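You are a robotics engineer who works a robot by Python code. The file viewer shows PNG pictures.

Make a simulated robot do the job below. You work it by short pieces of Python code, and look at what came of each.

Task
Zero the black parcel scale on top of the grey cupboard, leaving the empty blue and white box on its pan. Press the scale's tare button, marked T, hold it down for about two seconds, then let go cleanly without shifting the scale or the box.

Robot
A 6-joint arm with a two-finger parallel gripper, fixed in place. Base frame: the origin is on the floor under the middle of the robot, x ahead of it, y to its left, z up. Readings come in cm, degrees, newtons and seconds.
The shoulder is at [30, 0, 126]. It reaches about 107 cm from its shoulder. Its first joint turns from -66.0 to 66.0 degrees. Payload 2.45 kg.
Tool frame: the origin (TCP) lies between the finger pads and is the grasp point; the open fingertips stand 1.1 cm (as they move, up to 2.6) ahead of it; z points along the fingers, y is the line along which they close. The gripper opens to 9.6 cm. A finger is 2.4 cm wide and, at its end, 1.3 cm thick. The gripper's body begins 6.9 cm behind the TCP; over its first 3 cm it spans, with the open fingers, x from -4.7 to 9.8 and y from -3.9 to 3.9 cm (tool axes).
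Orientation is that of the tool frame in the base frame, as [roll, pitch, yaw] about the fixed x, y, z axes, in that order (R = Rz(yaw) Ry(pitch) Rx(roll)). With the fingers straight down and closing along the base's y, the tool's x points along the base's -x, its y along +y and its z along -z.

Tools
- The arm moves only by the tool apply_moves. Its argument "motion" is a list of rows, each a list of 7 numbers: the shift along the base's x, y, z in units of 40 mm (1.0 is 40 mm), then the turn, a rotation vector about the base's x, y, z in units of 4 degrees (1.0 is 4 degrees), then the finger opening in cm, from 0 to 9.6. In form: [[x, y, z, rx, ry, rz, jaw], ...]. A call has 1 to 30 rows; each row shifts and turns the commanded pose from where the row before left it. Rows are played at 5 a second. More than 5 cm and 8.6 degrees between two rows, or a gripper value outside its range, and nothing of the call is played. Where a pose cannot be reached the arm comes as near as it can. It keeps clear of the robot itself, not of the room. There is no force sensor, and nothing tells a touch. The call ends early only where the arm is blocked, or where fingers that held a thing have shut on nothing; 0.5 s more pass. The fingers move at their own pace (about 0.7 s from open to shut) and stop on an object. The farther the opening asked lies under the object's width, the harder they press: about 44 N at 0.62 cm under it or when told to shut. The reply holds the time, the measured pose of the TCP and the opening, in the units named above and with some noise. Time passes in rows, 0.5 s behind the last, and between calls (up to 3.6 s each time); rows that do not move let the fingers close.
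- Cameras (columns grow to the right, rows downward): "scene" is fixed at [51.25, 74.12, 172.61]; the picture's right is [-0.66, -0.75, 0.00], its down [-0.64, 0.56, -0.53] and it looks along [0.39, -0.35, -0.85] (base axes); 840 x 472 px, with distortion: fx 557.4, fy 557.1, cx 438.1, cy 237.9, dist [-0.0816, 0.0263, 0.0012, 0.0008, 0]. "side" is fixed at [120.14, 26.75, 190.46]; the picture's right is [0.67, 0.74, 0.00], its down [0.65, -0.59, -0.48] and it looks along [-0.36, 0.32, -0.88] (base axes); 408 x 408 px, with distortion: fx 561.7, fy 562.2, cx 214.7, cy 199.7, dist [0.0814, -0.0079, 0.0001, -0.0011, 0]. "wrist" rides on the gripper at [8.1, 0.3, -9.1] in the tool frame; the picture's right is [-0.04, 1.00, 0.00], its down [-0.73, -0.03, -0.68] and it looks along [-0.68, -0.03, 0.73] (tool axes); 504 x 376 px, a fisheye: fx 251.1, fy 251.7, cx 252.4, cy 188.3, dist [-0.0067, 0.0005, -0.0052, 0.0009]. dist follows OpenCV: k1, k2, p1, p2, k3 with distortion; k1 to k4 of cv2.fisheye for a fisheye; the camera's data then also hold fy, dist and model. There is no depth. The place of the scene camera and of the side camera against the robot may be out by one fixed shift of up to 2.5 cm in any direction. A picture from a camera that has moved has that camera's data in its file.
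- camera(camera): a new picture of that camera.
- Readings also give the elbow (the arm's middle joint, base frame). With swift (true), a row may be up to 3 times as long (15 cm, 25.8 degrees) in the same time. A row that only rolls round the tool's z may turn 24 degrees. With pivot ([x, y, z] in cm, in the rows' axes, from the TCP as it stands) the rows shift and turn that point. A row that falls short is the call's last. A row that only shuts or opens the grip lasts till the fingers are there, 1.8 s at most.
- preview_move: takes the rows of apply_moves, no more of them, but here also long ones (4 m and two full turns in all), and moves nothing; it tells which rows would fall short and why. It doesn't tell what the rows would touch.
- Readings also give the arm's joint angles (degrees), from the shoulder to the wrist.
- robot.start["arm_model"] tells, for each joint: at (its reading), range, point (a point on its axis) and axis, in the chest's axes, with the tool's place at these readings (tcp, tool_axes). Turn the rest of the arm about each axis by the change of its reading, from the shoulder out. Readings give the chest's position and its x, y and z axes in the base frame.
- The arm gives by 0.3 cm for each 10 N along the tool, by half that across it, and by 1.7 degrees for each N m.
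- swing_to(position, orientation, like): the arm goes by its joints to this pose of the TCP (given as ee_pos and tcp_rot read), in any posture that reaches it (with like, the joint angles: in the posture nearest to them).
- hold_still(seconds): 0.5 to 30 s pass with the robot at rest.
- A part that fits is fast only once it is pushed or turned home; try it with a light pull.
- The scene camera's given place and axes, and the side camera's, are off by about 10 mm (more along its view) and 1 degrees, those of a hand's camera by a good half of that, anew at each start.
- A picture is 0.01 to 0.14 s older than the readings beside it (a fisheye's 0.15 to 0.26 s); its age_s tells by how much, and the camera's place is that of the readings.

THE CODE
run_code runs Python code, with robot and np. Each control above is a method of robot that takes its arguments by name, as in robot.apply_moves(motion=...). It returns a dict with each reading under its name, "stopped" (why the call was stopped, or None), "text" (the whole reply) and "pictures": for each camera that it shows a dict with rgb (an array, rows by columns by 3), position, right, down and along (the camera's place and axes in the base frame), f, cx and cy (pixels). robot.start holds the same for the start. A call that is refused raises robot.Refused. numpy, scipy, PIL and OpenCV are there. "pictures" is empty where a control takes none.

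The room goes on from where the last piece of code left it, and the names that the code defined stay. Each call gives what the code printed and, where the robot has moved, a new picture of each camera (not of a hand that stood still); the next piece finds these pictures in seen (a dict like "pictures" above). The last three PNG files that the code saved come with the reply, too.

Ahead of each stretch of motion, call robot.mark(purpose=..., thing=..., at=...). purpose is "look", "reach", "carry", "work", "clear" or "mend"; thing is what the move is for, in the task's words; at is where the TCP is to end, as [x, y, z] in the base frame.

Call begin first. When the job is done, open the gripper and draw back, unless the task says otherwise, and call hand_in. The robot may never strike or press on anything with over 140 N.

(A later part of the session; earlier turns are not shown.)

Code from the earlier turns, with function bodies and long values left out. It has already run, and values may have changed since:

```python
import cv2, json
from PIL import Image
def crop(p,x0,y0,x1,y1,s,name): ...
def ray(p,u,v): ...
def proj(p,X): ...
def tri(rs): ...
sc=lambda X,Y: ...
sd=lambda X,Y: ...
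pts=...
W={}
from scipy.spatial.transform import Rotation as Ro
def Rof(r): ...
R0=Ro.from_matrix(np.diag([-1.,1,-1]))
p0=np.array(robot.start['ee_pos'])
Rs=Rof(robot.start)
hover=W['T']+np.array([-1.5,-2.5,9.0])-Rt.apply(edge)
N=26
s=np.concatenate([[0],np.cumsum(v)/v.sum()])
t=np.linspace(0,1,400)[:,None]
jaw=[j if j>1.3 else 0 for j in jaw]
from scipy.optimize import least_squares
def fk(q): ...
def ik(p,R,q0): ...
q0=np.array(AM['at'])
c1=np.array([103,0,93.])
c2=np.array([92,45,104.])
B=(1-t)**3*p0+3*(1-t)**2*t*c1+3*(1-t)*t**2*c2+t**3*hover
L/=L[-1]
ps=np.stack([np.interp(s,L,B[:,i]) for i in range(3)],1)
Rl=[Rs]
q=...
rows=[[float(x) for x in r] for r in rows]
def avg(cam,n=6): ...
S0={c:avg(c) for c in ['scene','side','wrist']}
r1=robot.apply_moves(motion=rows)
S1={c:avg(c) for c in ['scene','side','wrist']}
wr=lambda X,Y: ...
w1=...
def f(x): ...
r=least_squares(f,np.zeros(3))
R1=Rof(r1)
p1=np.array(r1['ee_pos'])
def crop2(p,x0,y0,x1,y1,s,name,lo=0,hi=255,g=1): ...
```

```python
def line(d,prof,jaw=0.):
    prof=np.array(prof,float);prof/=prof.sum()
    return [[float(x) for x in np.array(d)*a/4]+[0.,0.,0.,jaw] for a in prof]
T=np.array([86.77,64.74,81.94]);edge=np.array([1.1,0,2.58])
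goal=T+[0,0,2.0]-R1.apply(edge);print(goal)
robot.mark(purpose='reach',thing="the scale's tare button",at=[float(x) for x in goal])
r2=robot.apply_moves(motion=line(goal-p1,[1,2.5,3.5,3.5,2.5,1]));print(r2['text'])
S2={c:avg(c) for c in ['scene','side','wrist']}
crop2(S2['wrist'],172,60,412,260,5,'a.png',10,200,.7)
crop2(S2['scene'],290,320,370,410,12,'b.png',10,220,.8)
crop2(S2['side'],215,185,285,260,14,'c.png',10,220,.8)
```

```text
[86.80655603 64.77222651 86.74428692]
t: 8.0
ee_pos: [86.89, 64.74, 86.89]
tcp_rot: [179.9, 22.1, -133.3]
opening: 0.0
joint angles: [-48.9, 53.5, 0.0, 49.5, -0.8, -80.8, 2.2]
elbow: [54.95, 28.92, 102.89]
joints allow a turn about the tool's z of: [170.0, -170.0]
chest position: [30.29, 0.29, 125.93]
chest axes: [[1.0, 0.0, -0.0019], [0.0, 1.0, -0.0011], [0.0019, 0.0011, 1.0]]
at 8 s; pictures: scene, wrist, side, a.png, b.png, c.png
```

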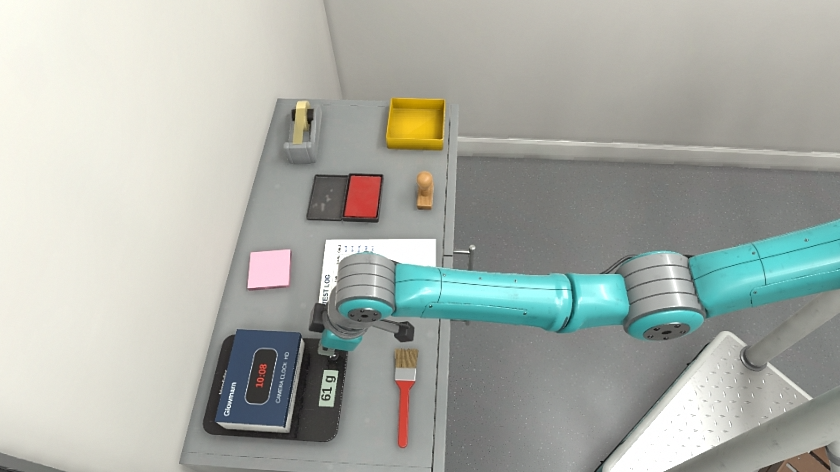

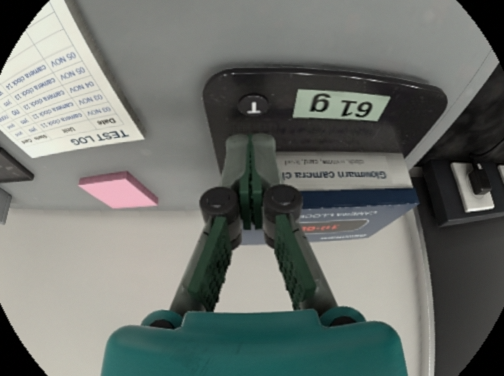

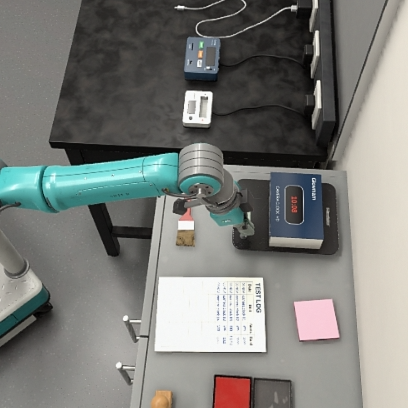

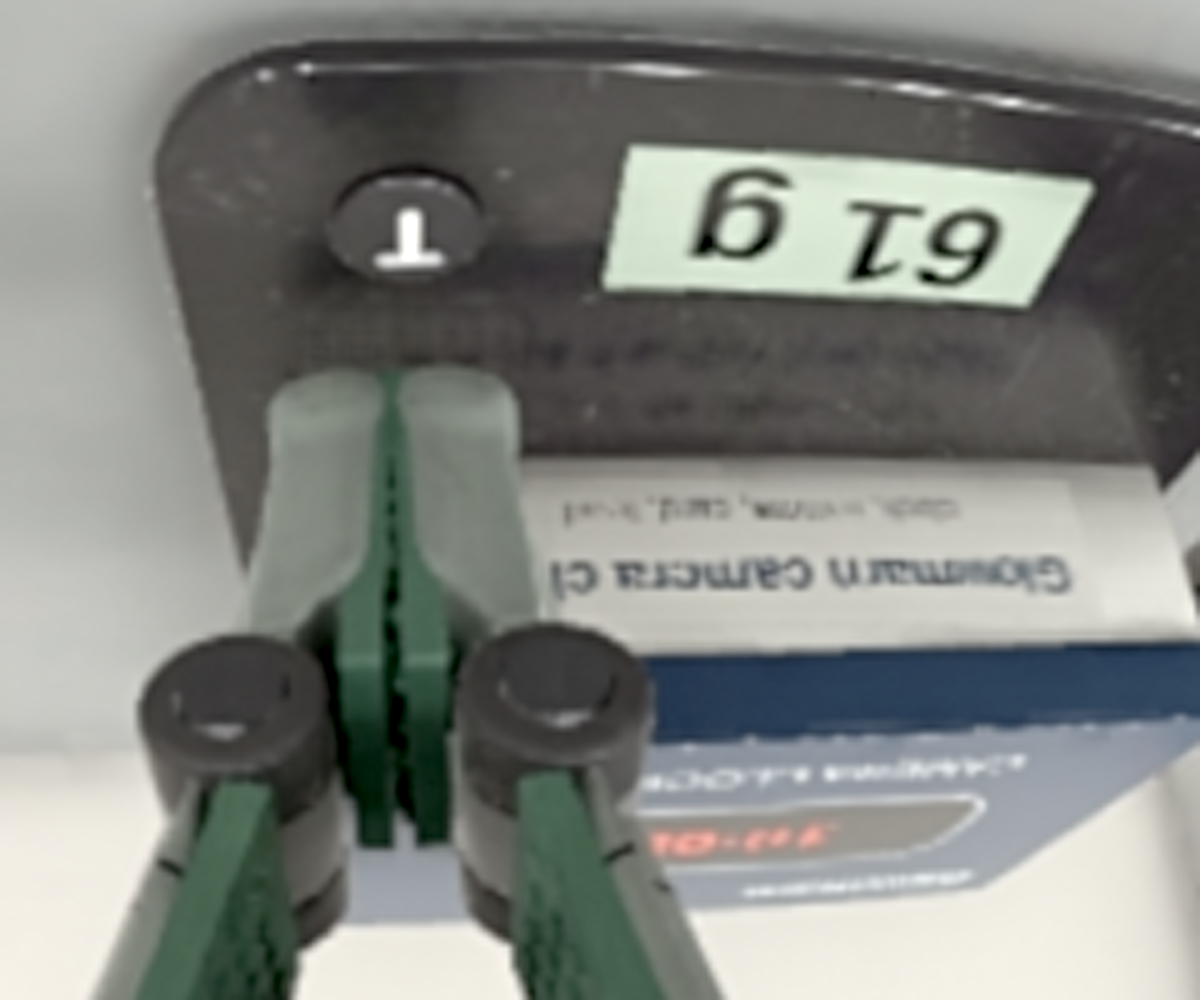

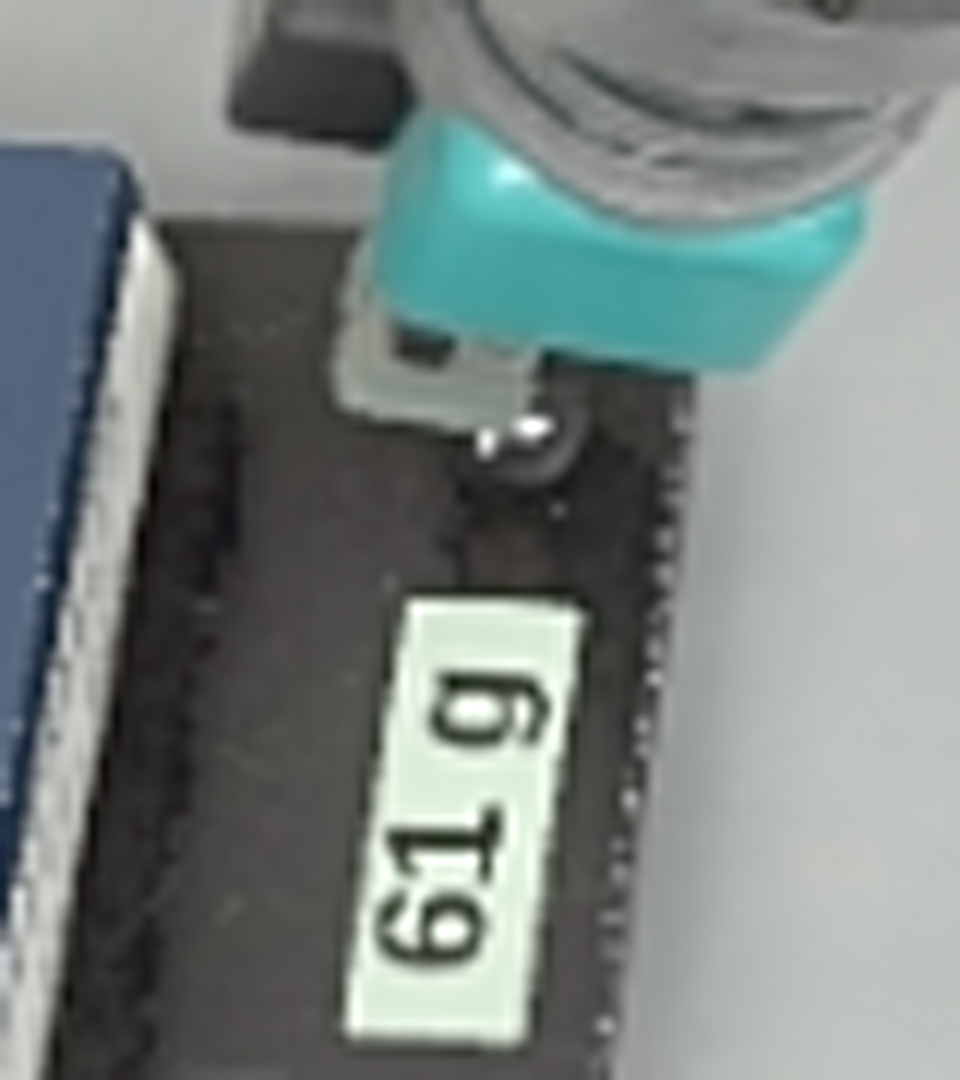

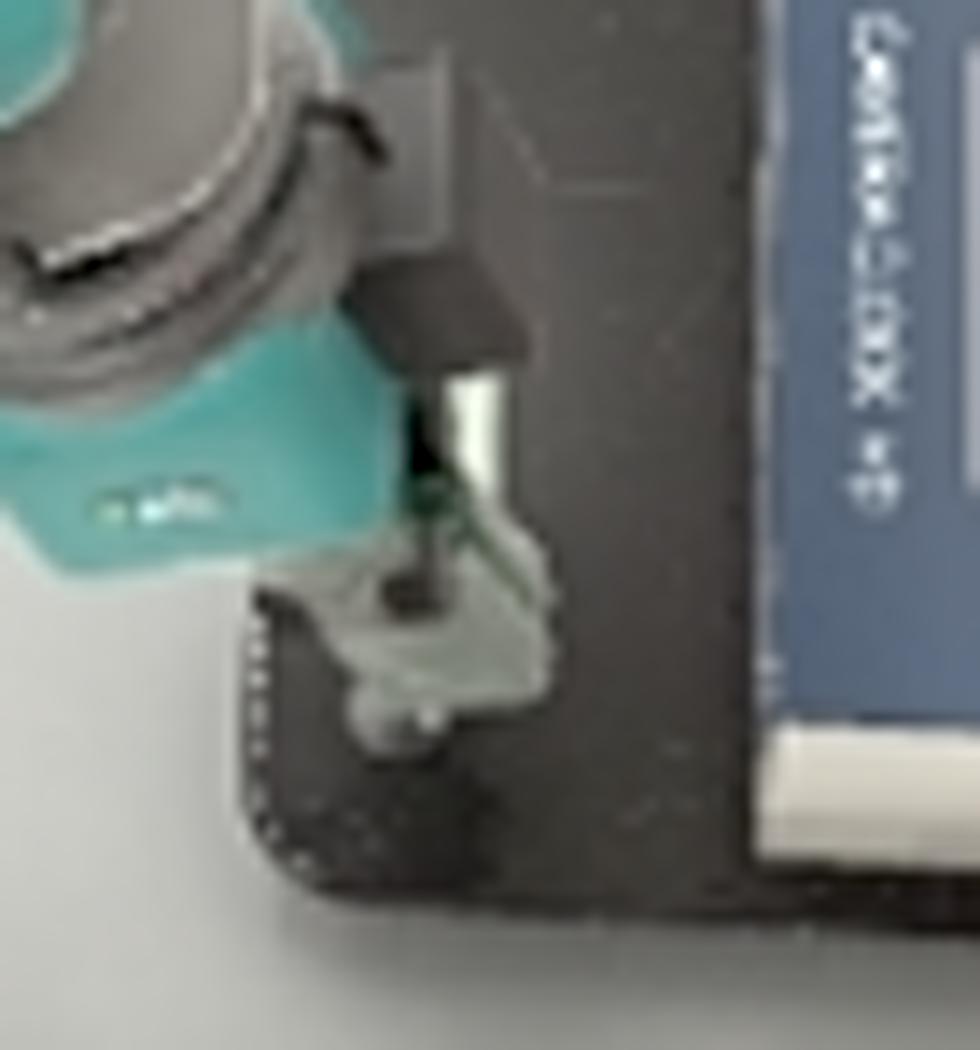

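```python
wr2=lambda X,Y:(172+X/5-.5,60+Y/5-.5)
w2={'T':wr2(409,237),'d_gTop':wr2(602,290),'d_gBot':wr2(630,144),'d_6Top':wr2(1030,308),'d_6Bot':wr2(1096,183)}
for k in w2:
    X,e=tri([ray(S1['wrist'],*w1[k]),ray(S2['wrist'],*w2[k])]);print(k,X.round(2),np.round(e,2))
def f(x): return np.concatenate([proj(S2['wrist'],W[k]+x)[0]-w2[k] for k in w2])
rr=least_squares(f,np.zeros(3));print(rr.x,rr.fun.round(1),W['T']+rr.x)
R2=Rof(r2);p2=np.array(r2['ee_pos'])
print(S2['wrist']['position'])
tip=p2+R2.apply(edge);print('tip',tip)
o,d=ray(S2['wrist'],*wr2(390,371));tipc=o+d*np.linalg.norm(tip-o);print('tip seen',tipc)
o,d=ray(S2['wrist'],*w2['T'])
for z in (81.6,81.9,82.2): print(o+d*(z-o[2])/d[2], ((proj(S2['wrist'],[tipc[0],tipc[1],2*(z-.2)-tipc[2]])[0]+.5-[172,60])*5).round())
for e in [(1.1,1.2,2.5),(-1.1,1.2,2.5),(1.1,-1.2,2.5),(-1.1,-1.2,2.5),(-1.2,0,2.6)]:
    X=p2+R2.apply(e);print(e,((proj(S2['scene'],X-rr.x)[0]+.5-[290,320])*12).round(),((proj(S2['side'],X-rr.x)[0]+.5-[215,185])*14).round())
for i in range(4):
    r=robot.camera(camera='wrist');print(r['text'][:200].replace('\n',' '),r['pictures']['wrist']['position'])
crop2(S2['wrist'],212,65,302,145,12,'a.png',15,90)
```

```text
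T [87.26 65.21 81.24] [0.14 0.14]
d_gTop [85.93 67.33 81.7 ] [0.15 0.15]
d_gBot [84.13 65.57 81.71] [0.16 0.16]
d_6Top [81.55 71.33 81.99] [0.16 0.16]
d_6Bot [79.83 69.42 82.12] [0.14 0.14]
[-0.19074985 -0.89293087 -1.23132759] [-0.1 -1.7  0.2 -0.9 -0.5  1.2  0.1  0.   0.3  1.4] [86.65443416 64.77577181 81.7824163 ]
[79.12 57.02 92.25]
tip [86.85344397 64.70777349 84.08571308]
tip seen [86.81218412 64.59423183 83.94187666]
[86.8894876  65.02460945 81.6       ] [386.  74.]
[86.6706288  64.79912749 81.9       ] [386. 102.]
[86.45176999 64.57364554 82.2       ] [387. 132.]
(1.1, 1.2, 2.5) [513. 433.] [436. 571.]
(-1.1, 1.2, 2.5) [354. 407.] [577. 549.]
(1.1, -1.2, 2.5) [534. 267.] [438. 718.]
(-1.1, -1.2, 2.5) [378. 240.] [580. 696.]
(-1.2, 0, 2.6) [357. 324.] [587. 624.]
taken [79.12 57.02 92.25]
taken [79.12 57.02 92.25]
taken [79.12 57.02 92.25]
taken [79.12 57.02 92.25]
at 8 s; pictures: a.png
```

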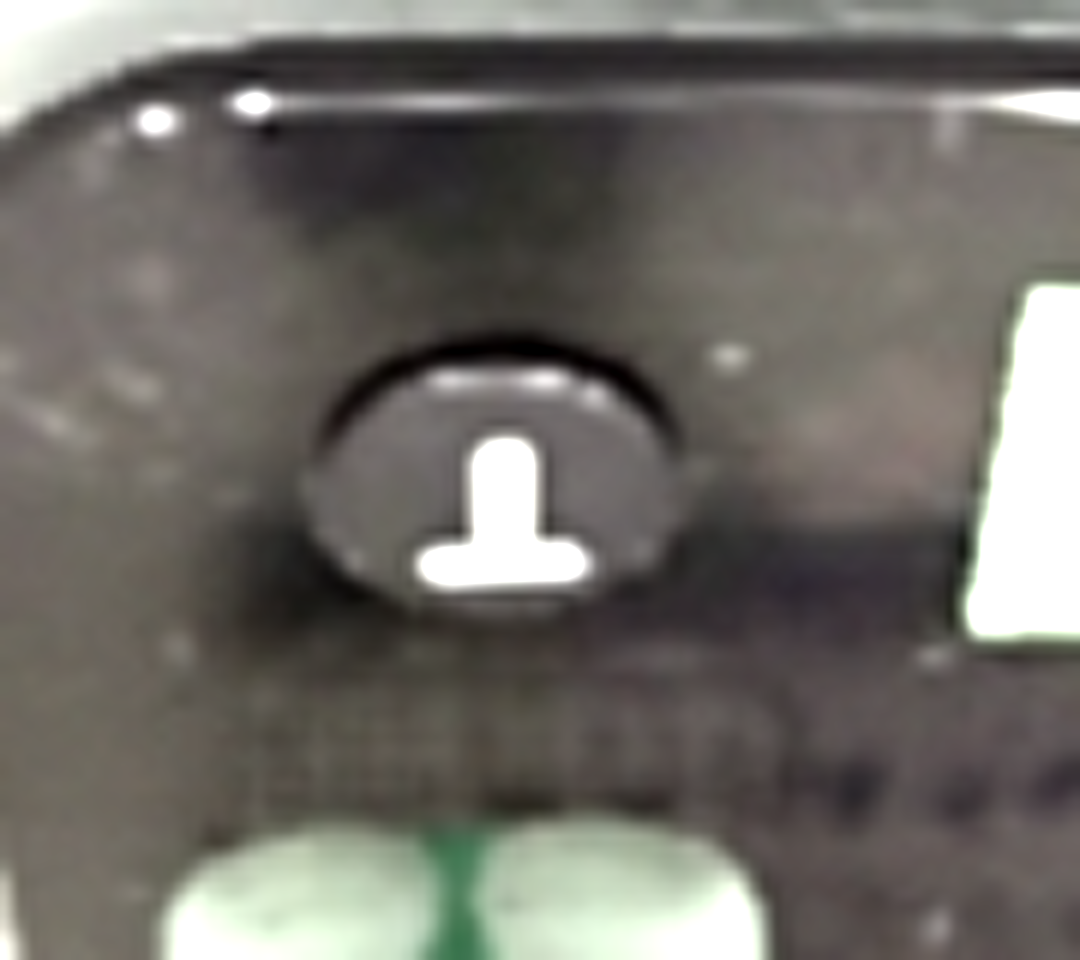

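```python
crop2(S0['wrist'],110,140,190,265,8,'a.png',10,200,.8)
crop2(S0['wrist'],325,135,405,260,8,'b.png',10,200,.8)
for e in [(1.2,-4.81,1.1),(-1.2,-4.81,1.1)]: print(e,((proj(S0['wrist'],p0+Rs.apply(e))[0]+.5-[110,140])*8).round())
for e in [(1.2,4.81,1.1),(-1.2,4.81,1.1)]: print(e,((proj(S0['wrist'],p0+Rs.apply(e))[0]+.5-[325,135])*8).round())
# sub-pixel display corners by edge fits
from scipy.ndimage import map_coordinates
def quad(p,cs):
    g=np.asarray(p['rgb'],float)[...,1];cs=np.array(cs);c=cs.mean(0);ns=[]
    for i in range(4):
        a,b=cs[i],cs[(i+1)%4];n=np.array([-(b-a)[1],(b-a)[0]]);n/=np.linalg.norm(n)
        if n@(a-c)<0:n=-n
        ds=[]
        for u in np.linspace(.15,.85,15):
            m=a+(b-a)*u;k=np.linspace(-2,3,101);xy=m+k[:,None]*n
            v=map_coordinates(g,[xy[:,1],xy[:,0]],order=1);th=(v.max()+v[-1])/2
            j=np.where(v>th)[0][-1];ds.append(ray(p,*xy[j])[1])
        ns.append(np.linalg.svd(np.array(ds))[2][-1])
    out=[]
    for i in range(4):
        d=np.cross(ns[i-1],ns[i]);d/=np.linalg.norm(d);d*=np.sign(d@p['along']);out.append(d)
    return out
ks=['d_gTop','d_gBot','d_6Bot','d_6Top']
def onz(p,ds,z): return np.array([p['position']+d*(z-p['position'][2])/d[2] for d in ds])
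for nm,p,cs,z in [('scene',S0['scene'],[pts[k][0] for k in ks],82.83),('side',S0['side'],[pts[k][1] for k in ks],82.83),('w1',S1['wrist'],[w1[k] for k in ks],81.65),('w2',S2['wrist'],[w2[k] for k in ks],81.65)]:
    Q=onz(p,quad(p,cs),z);print(nm,Q.mean(0).round(2),np.linalg.norm(Q-np.roll(Q,-1,0),axis=1).round(3))
print(onz(S2['wrist'],[ray(S2['wrist'],*uv)[1] for uv in [(252.9,105.9),(236.8,105.5),(269,104.8),(252.9,95),(252.9,116)]],81.83))
```

```text
(1.2, -4.81, 1.1) [395. 135.]
(-1.2, -4.81, 1.1) [484. 405.]
(1.2, 4.81, 1.1) [169. 127.]
(-1.2, 4.81, 1.1) [105. 406.]
scene [83.19 69.92 82.83] [2.447 6.04  2.406 6.056]
side [82.85 69.38 82.83] [2.435 6.136 2.494 6.139]
w1 [83.06 68.61 81.65] [2.458 6.062 2.505 6.089]
w2 [82.75 68.67 81.65] [2.45  6.048 2.455 6.059]
[[86.67642099 64.77369145 81.83      ]
 [87.29650093 64.05823107 81.83      ]
 [85.95058924 65.38482768 81.83      ]
 [86.03620539 64.14034833 81.83      ]
 [87.3229987  65.41337814 81.83      ]]
at 8 s; pictures: a.png, b.png
```

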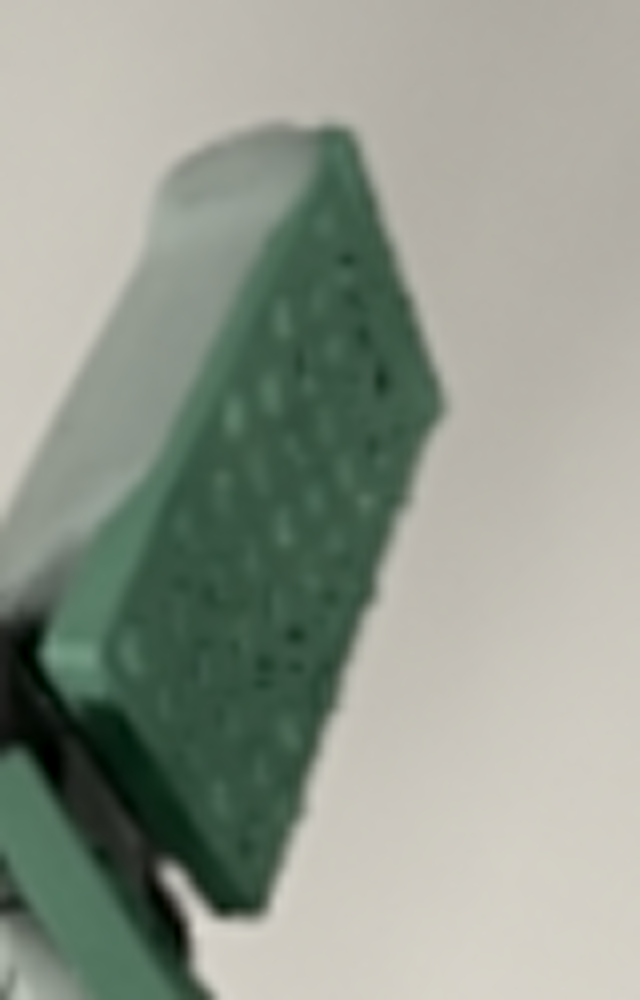

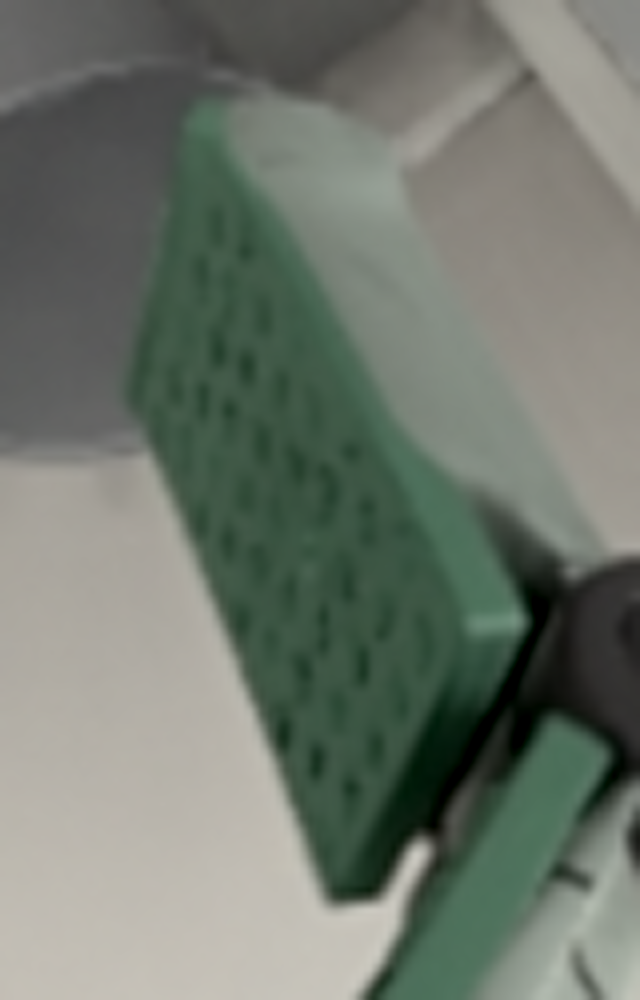

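```python
dxy=np.array([-0.06,0.26]);dz=[.55,.8,.65,.38,.27,.2];fr=[.5,.5,0,0,0,0]
rows=[[float(dxy[0]*a/4),float(dxy[1]*a/4),-z/4,0,0,0,0] for a,z in zip(fr,dz)]
rows+=[[0,0,0,0,0,0,0]]*9
rows+=[[0,0,z/4,0,0,0,0] for z in (.6,1.1,1.1,.6)]
robot.mark(purpose='work',thing="the scale's tare button",at=[float(p2[0]+dxy[0]),float(p2[1]+dxy[1]),float(p2[2]-sum(dz))])
r3=robot.apply_moves(motion=rows);print(r3['text'])
S3={c:avg(c,3) for c in ['scene','side','wrist']}
crop2(S3['wrist'],172,50,412,250,4,'a.png',10,200,.7)
```

```text
t: 12.2
ee_pos: [86.78, 65.06, 87.62]
tcp_rot: [179.9, 22.1, -133.3]
opening: 0.0
joint angles: [-49.2, 54.1, 0.0, 49.3, -0.9, -81.2, 2.4]
elbow: [55.15, 29.0, 102.97]
joints allow a turn about the tool's z of: [170.0, -170.0]
chest position: [30.29, 0.29, 125.93]
chest axes: [[1.0, 0.0, -0.0019], [0.0, 1.0, -0.0011], [0.0019, 0.0011, 1.0]]
at 12 s; pictures: scene, wrist, side, a.png
```

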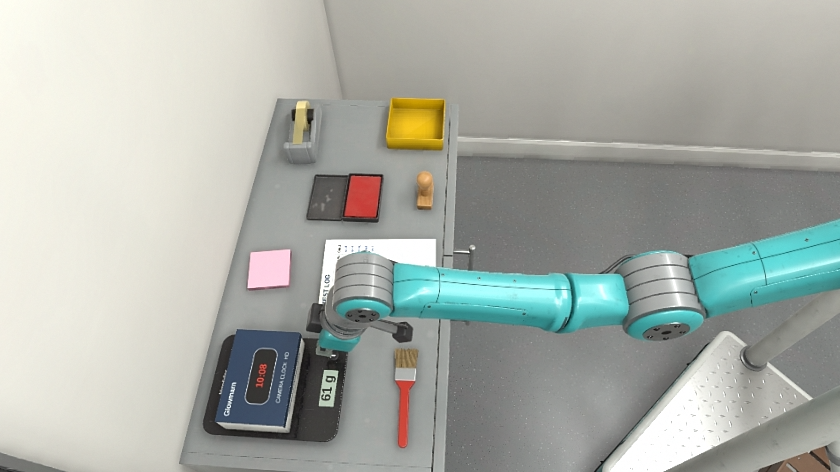

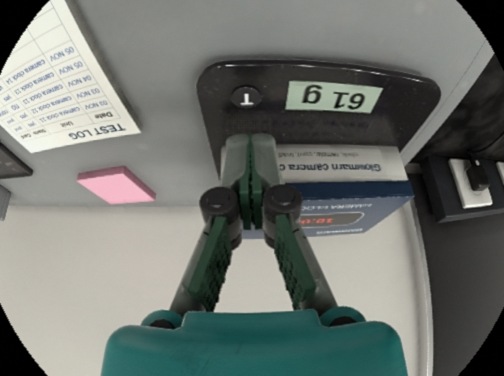

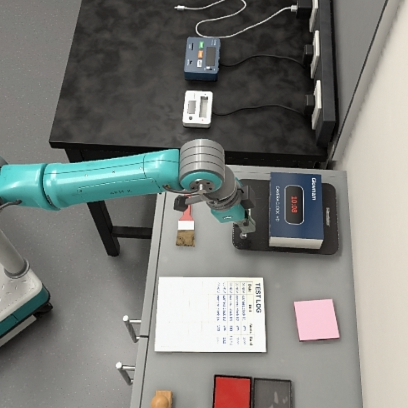

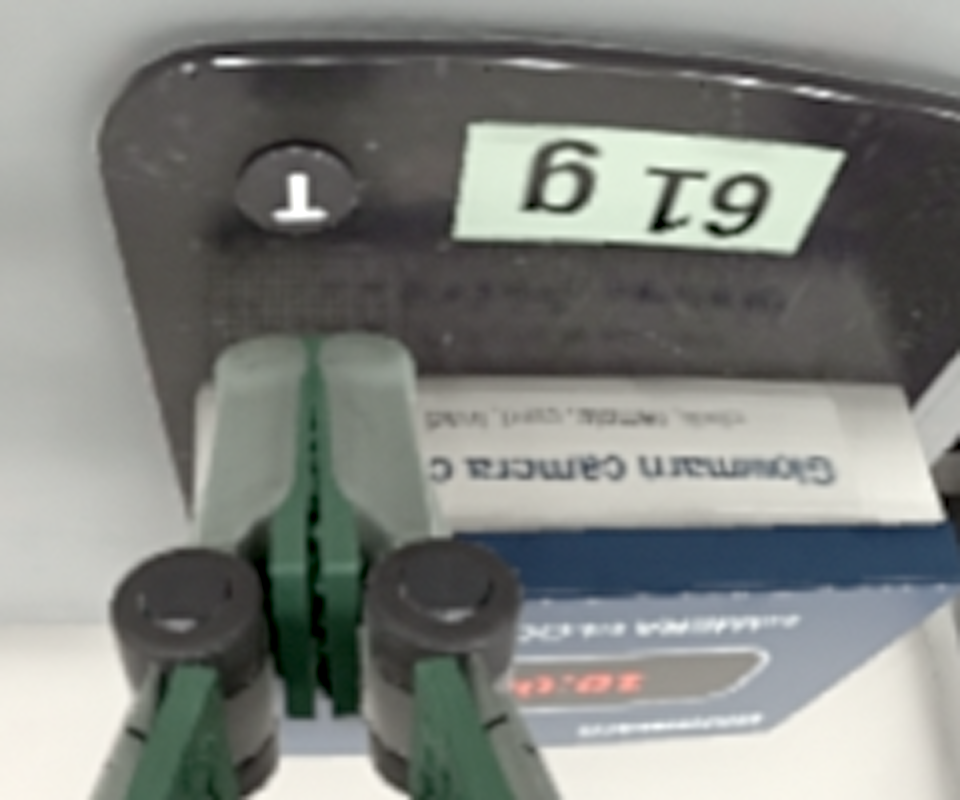

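```python
r3b=robot.hold_still(seconds=1.0);print(r3b['text'])
S3={c:avg(c,4) for c in ['scene','side','wrist']}
wr3=lambda X,Y:(172+X/4-.5,50+Y/4-.5)
cs=[wr3(453,238),wr3(470,122),wr3(846,153),wr3(797,255)]
for nm,p,c,z in [('scene',S3['scene'],[pts[k][0] for k in ks],82.83),('w3',S3['wrist'],cs,81.65)]:
    Q=onz(p,quad(p,c),z);print(nm,Q.mean(0).round(2),np.linalg.norm(Q-np.roll(Q,-1,0),axis=1).round(3))
print(S3['wrist']['position'],onz(S3['wrist'],[ray(S3['wrist'],*wr3(297,194))[1]],81.83))
for r in (robot.start,r1,r2,r3,r3b): print(fk(r['joint angles'])[0].round(2),r['ee_pos'])
crop2(S3['wrist'],172,50,412,250,4,'a.png',10,200,.7)
crop2(S3['scene'],290,320,370,410,12,'b.png',10,220,.8)
crop2(S3['side'],215,185,285,260,14,'c.png',10,220,.8)
```

```text
t: 13.2
ee_pos: [86.77, 65.07, 87.63]
tcp_rot: [179.9, 22.1, -133.3]
opening: 0.0
joint angles: [-49.2, 54.1, 0.0, 49.3, -0.9, -81.2, 2.4]
elbow: [55.15, 29.0, 102.97]
chest position: [30.29, 0.29, 125.93]
chest axes: [[1.0, 0.0, -0.0019], [0.0, 1.0, -0.0011], [0.0019, 0.0011, 1.0]]
scene [83.19 69.92 82.83] [2.455 6.049 2.412 6.061]
w3 [82.96 68.76 81.65] [2.511 6.16  2.528 6.202]
[79.02 57.28 93.12] [[87.01781676 64.83914222 81.83      ]]
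[ 97.59 -25.27  88.61] [97.83, -25.32, 88.44]
[84.95 62.96 94.91] [85.12, 63.03, 94.53]
[86.72 64.61 87.21] [86.89, 64.74, 86.89]
[86.54 65.04 87.89] [86.78, 65.06, 87.62]
[86.54 65.04 87.89] [86.77, 65.07, 87.63]
at 13 s; pictures: scene, wrist, side, a.png, b.png, c.png
```

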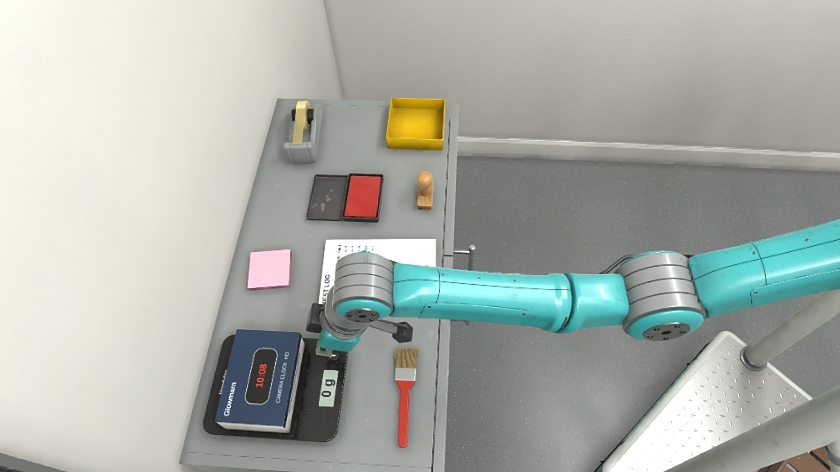

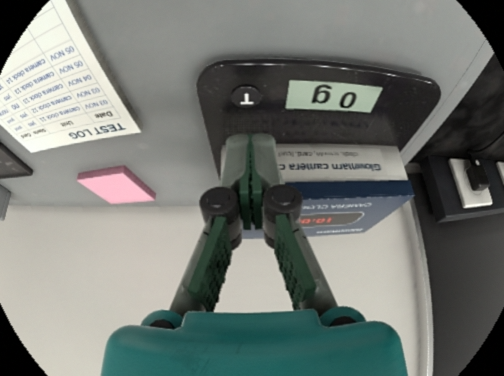

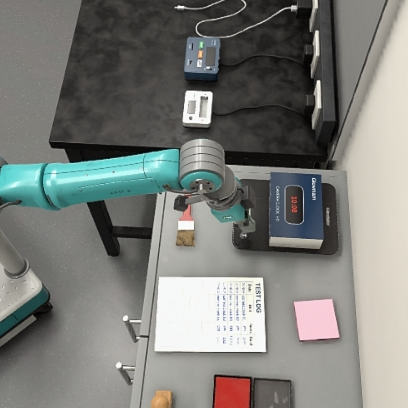

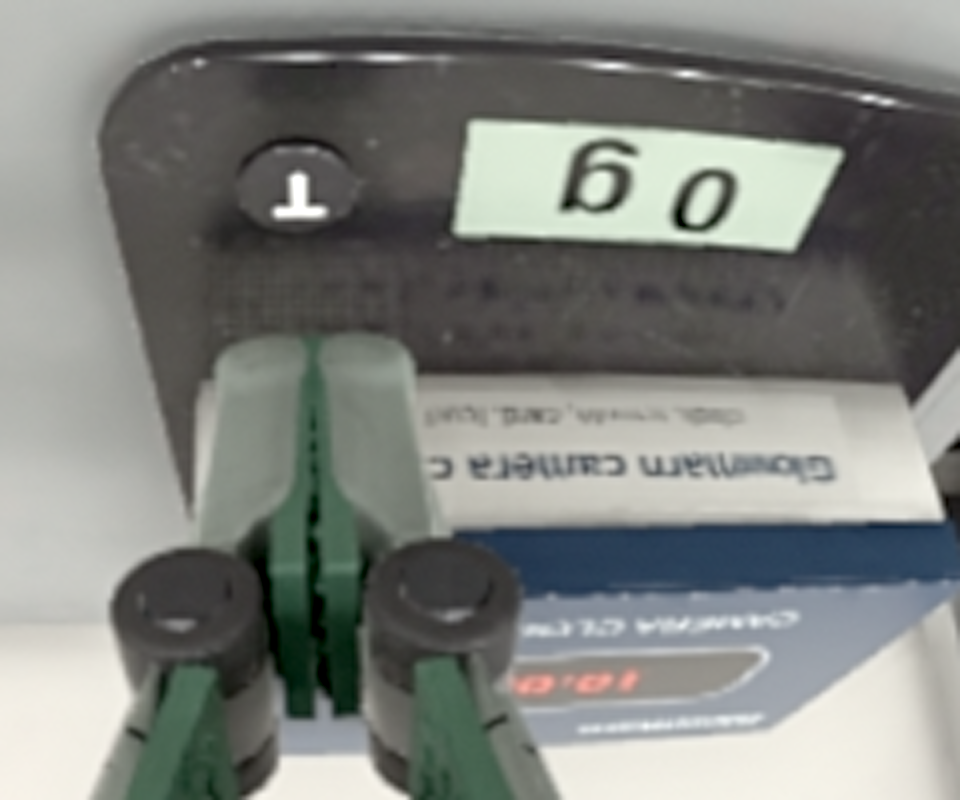

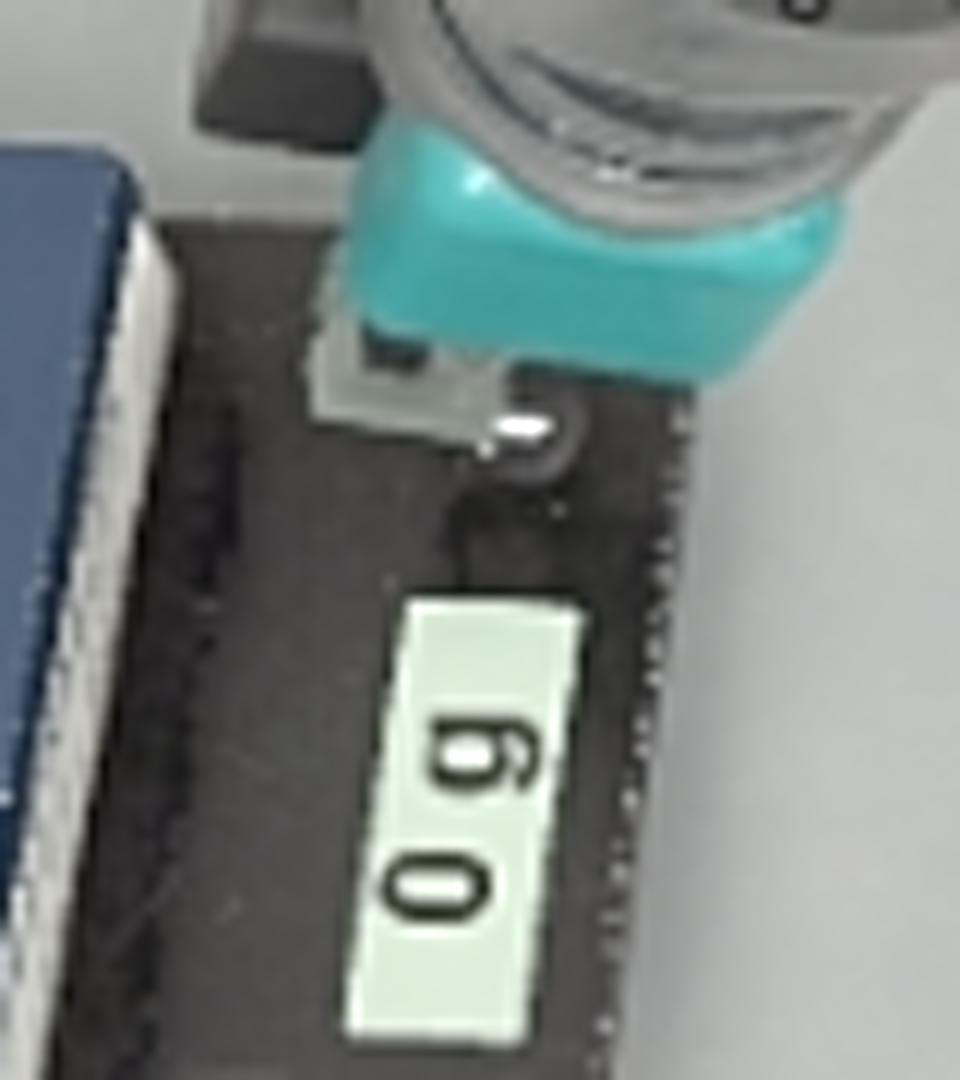

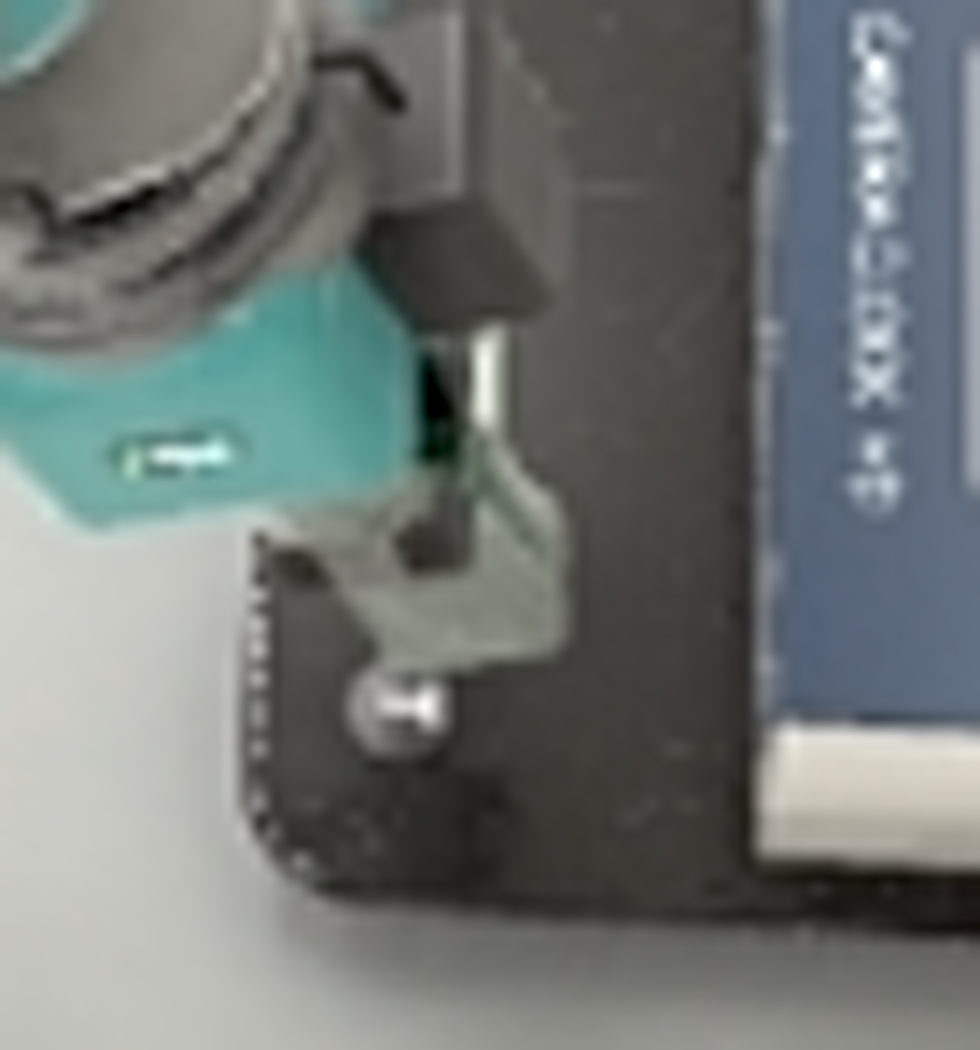

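```python
d=np.array([-5.5,-6.0,12.5]);rows=line(d,[1,2.5,3.5,3.5,2.5,1])
for r,j in zip(rows,[0,0,3,6,9.6,9.6]): r[6]=j
pv=robot.preview_move(motion=rows)['text'];print(pv)
if 'every row is in reach' in pv:
    robot.mark(purpose='clear',thing="the scale's tare button",at=[float(x) for x in np.array(r3b['ee_pos'])+d])
    r4=robot.apply_moves(motion=rows);print(r4['text'])
S4={c:avg(c,4) for c in ['scene','side']}
a=np.concatenate([S0['scene']['rgb'][315:455,190:370],S4['scene']['rgb'][315:455,190:370]],1)
crop2({'rgb':a},0,0,360,140,4,'a.png')
```

```text
every row is in reach
t: 14.8
ee_pos: [81.32, 58.92, 100.12]
tcp_rot: [179.8, 22.1, -133.2]
opening: 9.61
joint angles: [-49.2, 48.6, 0.0, 79.8, -0.8, -106.2, 2.0]
elbow: [53.45, 27.35, 99.76]
joints allow a turn about the tool's z of: [170.0, -170.0]
chest position: [30.28, 0.28, 125.93]
chest axes: [[1.0, 0.0, -0.0019], [0.0, 1.0, -0.001], [0.0019, 0.001, 1.0]]
at 15 s; pictures: scene, wrist, side, a.png
```

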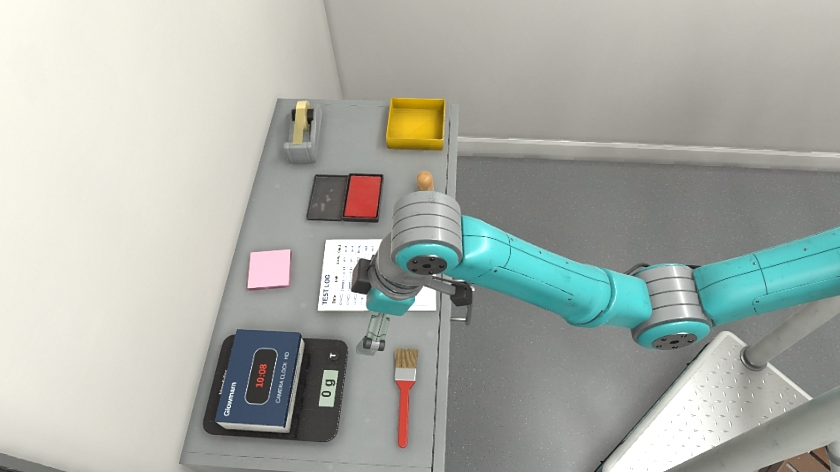

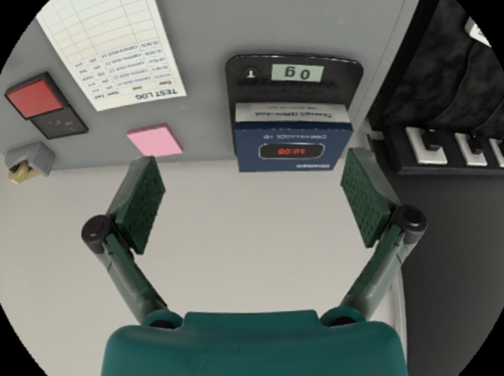

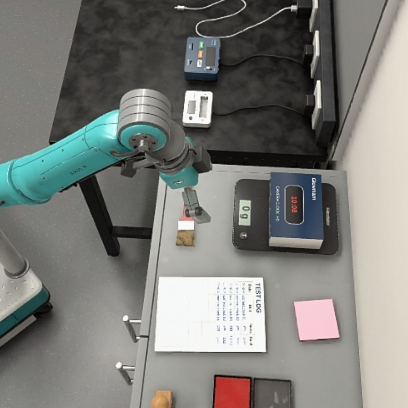

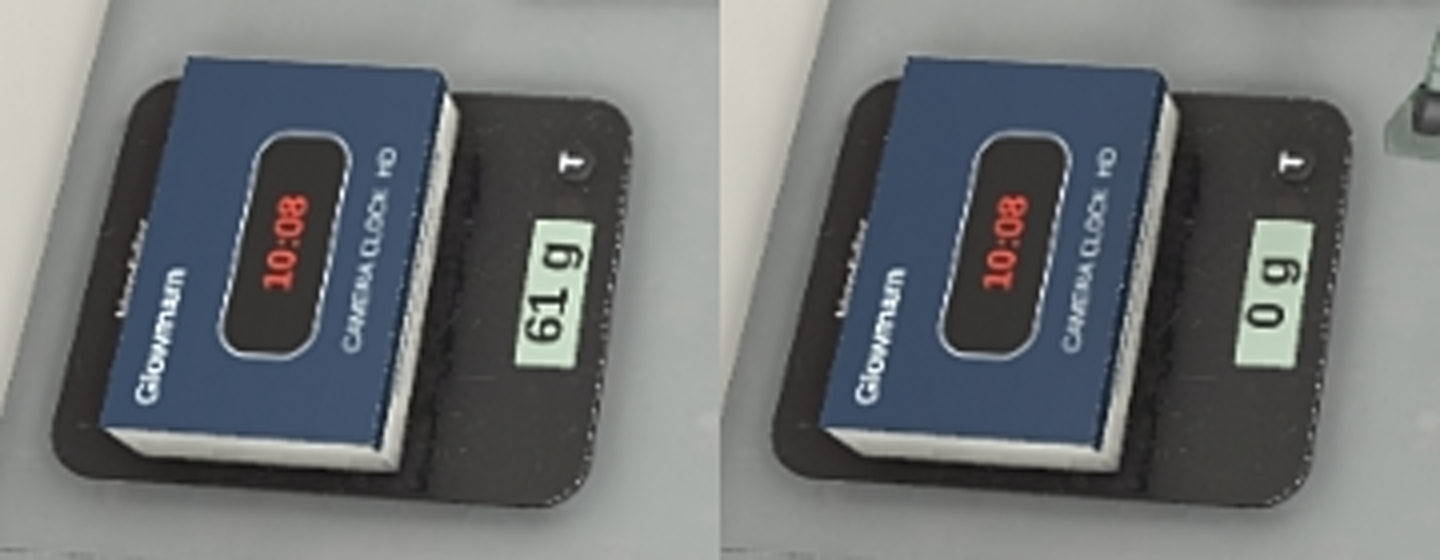

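Request:
hand_in()

```text
Handed in.
```

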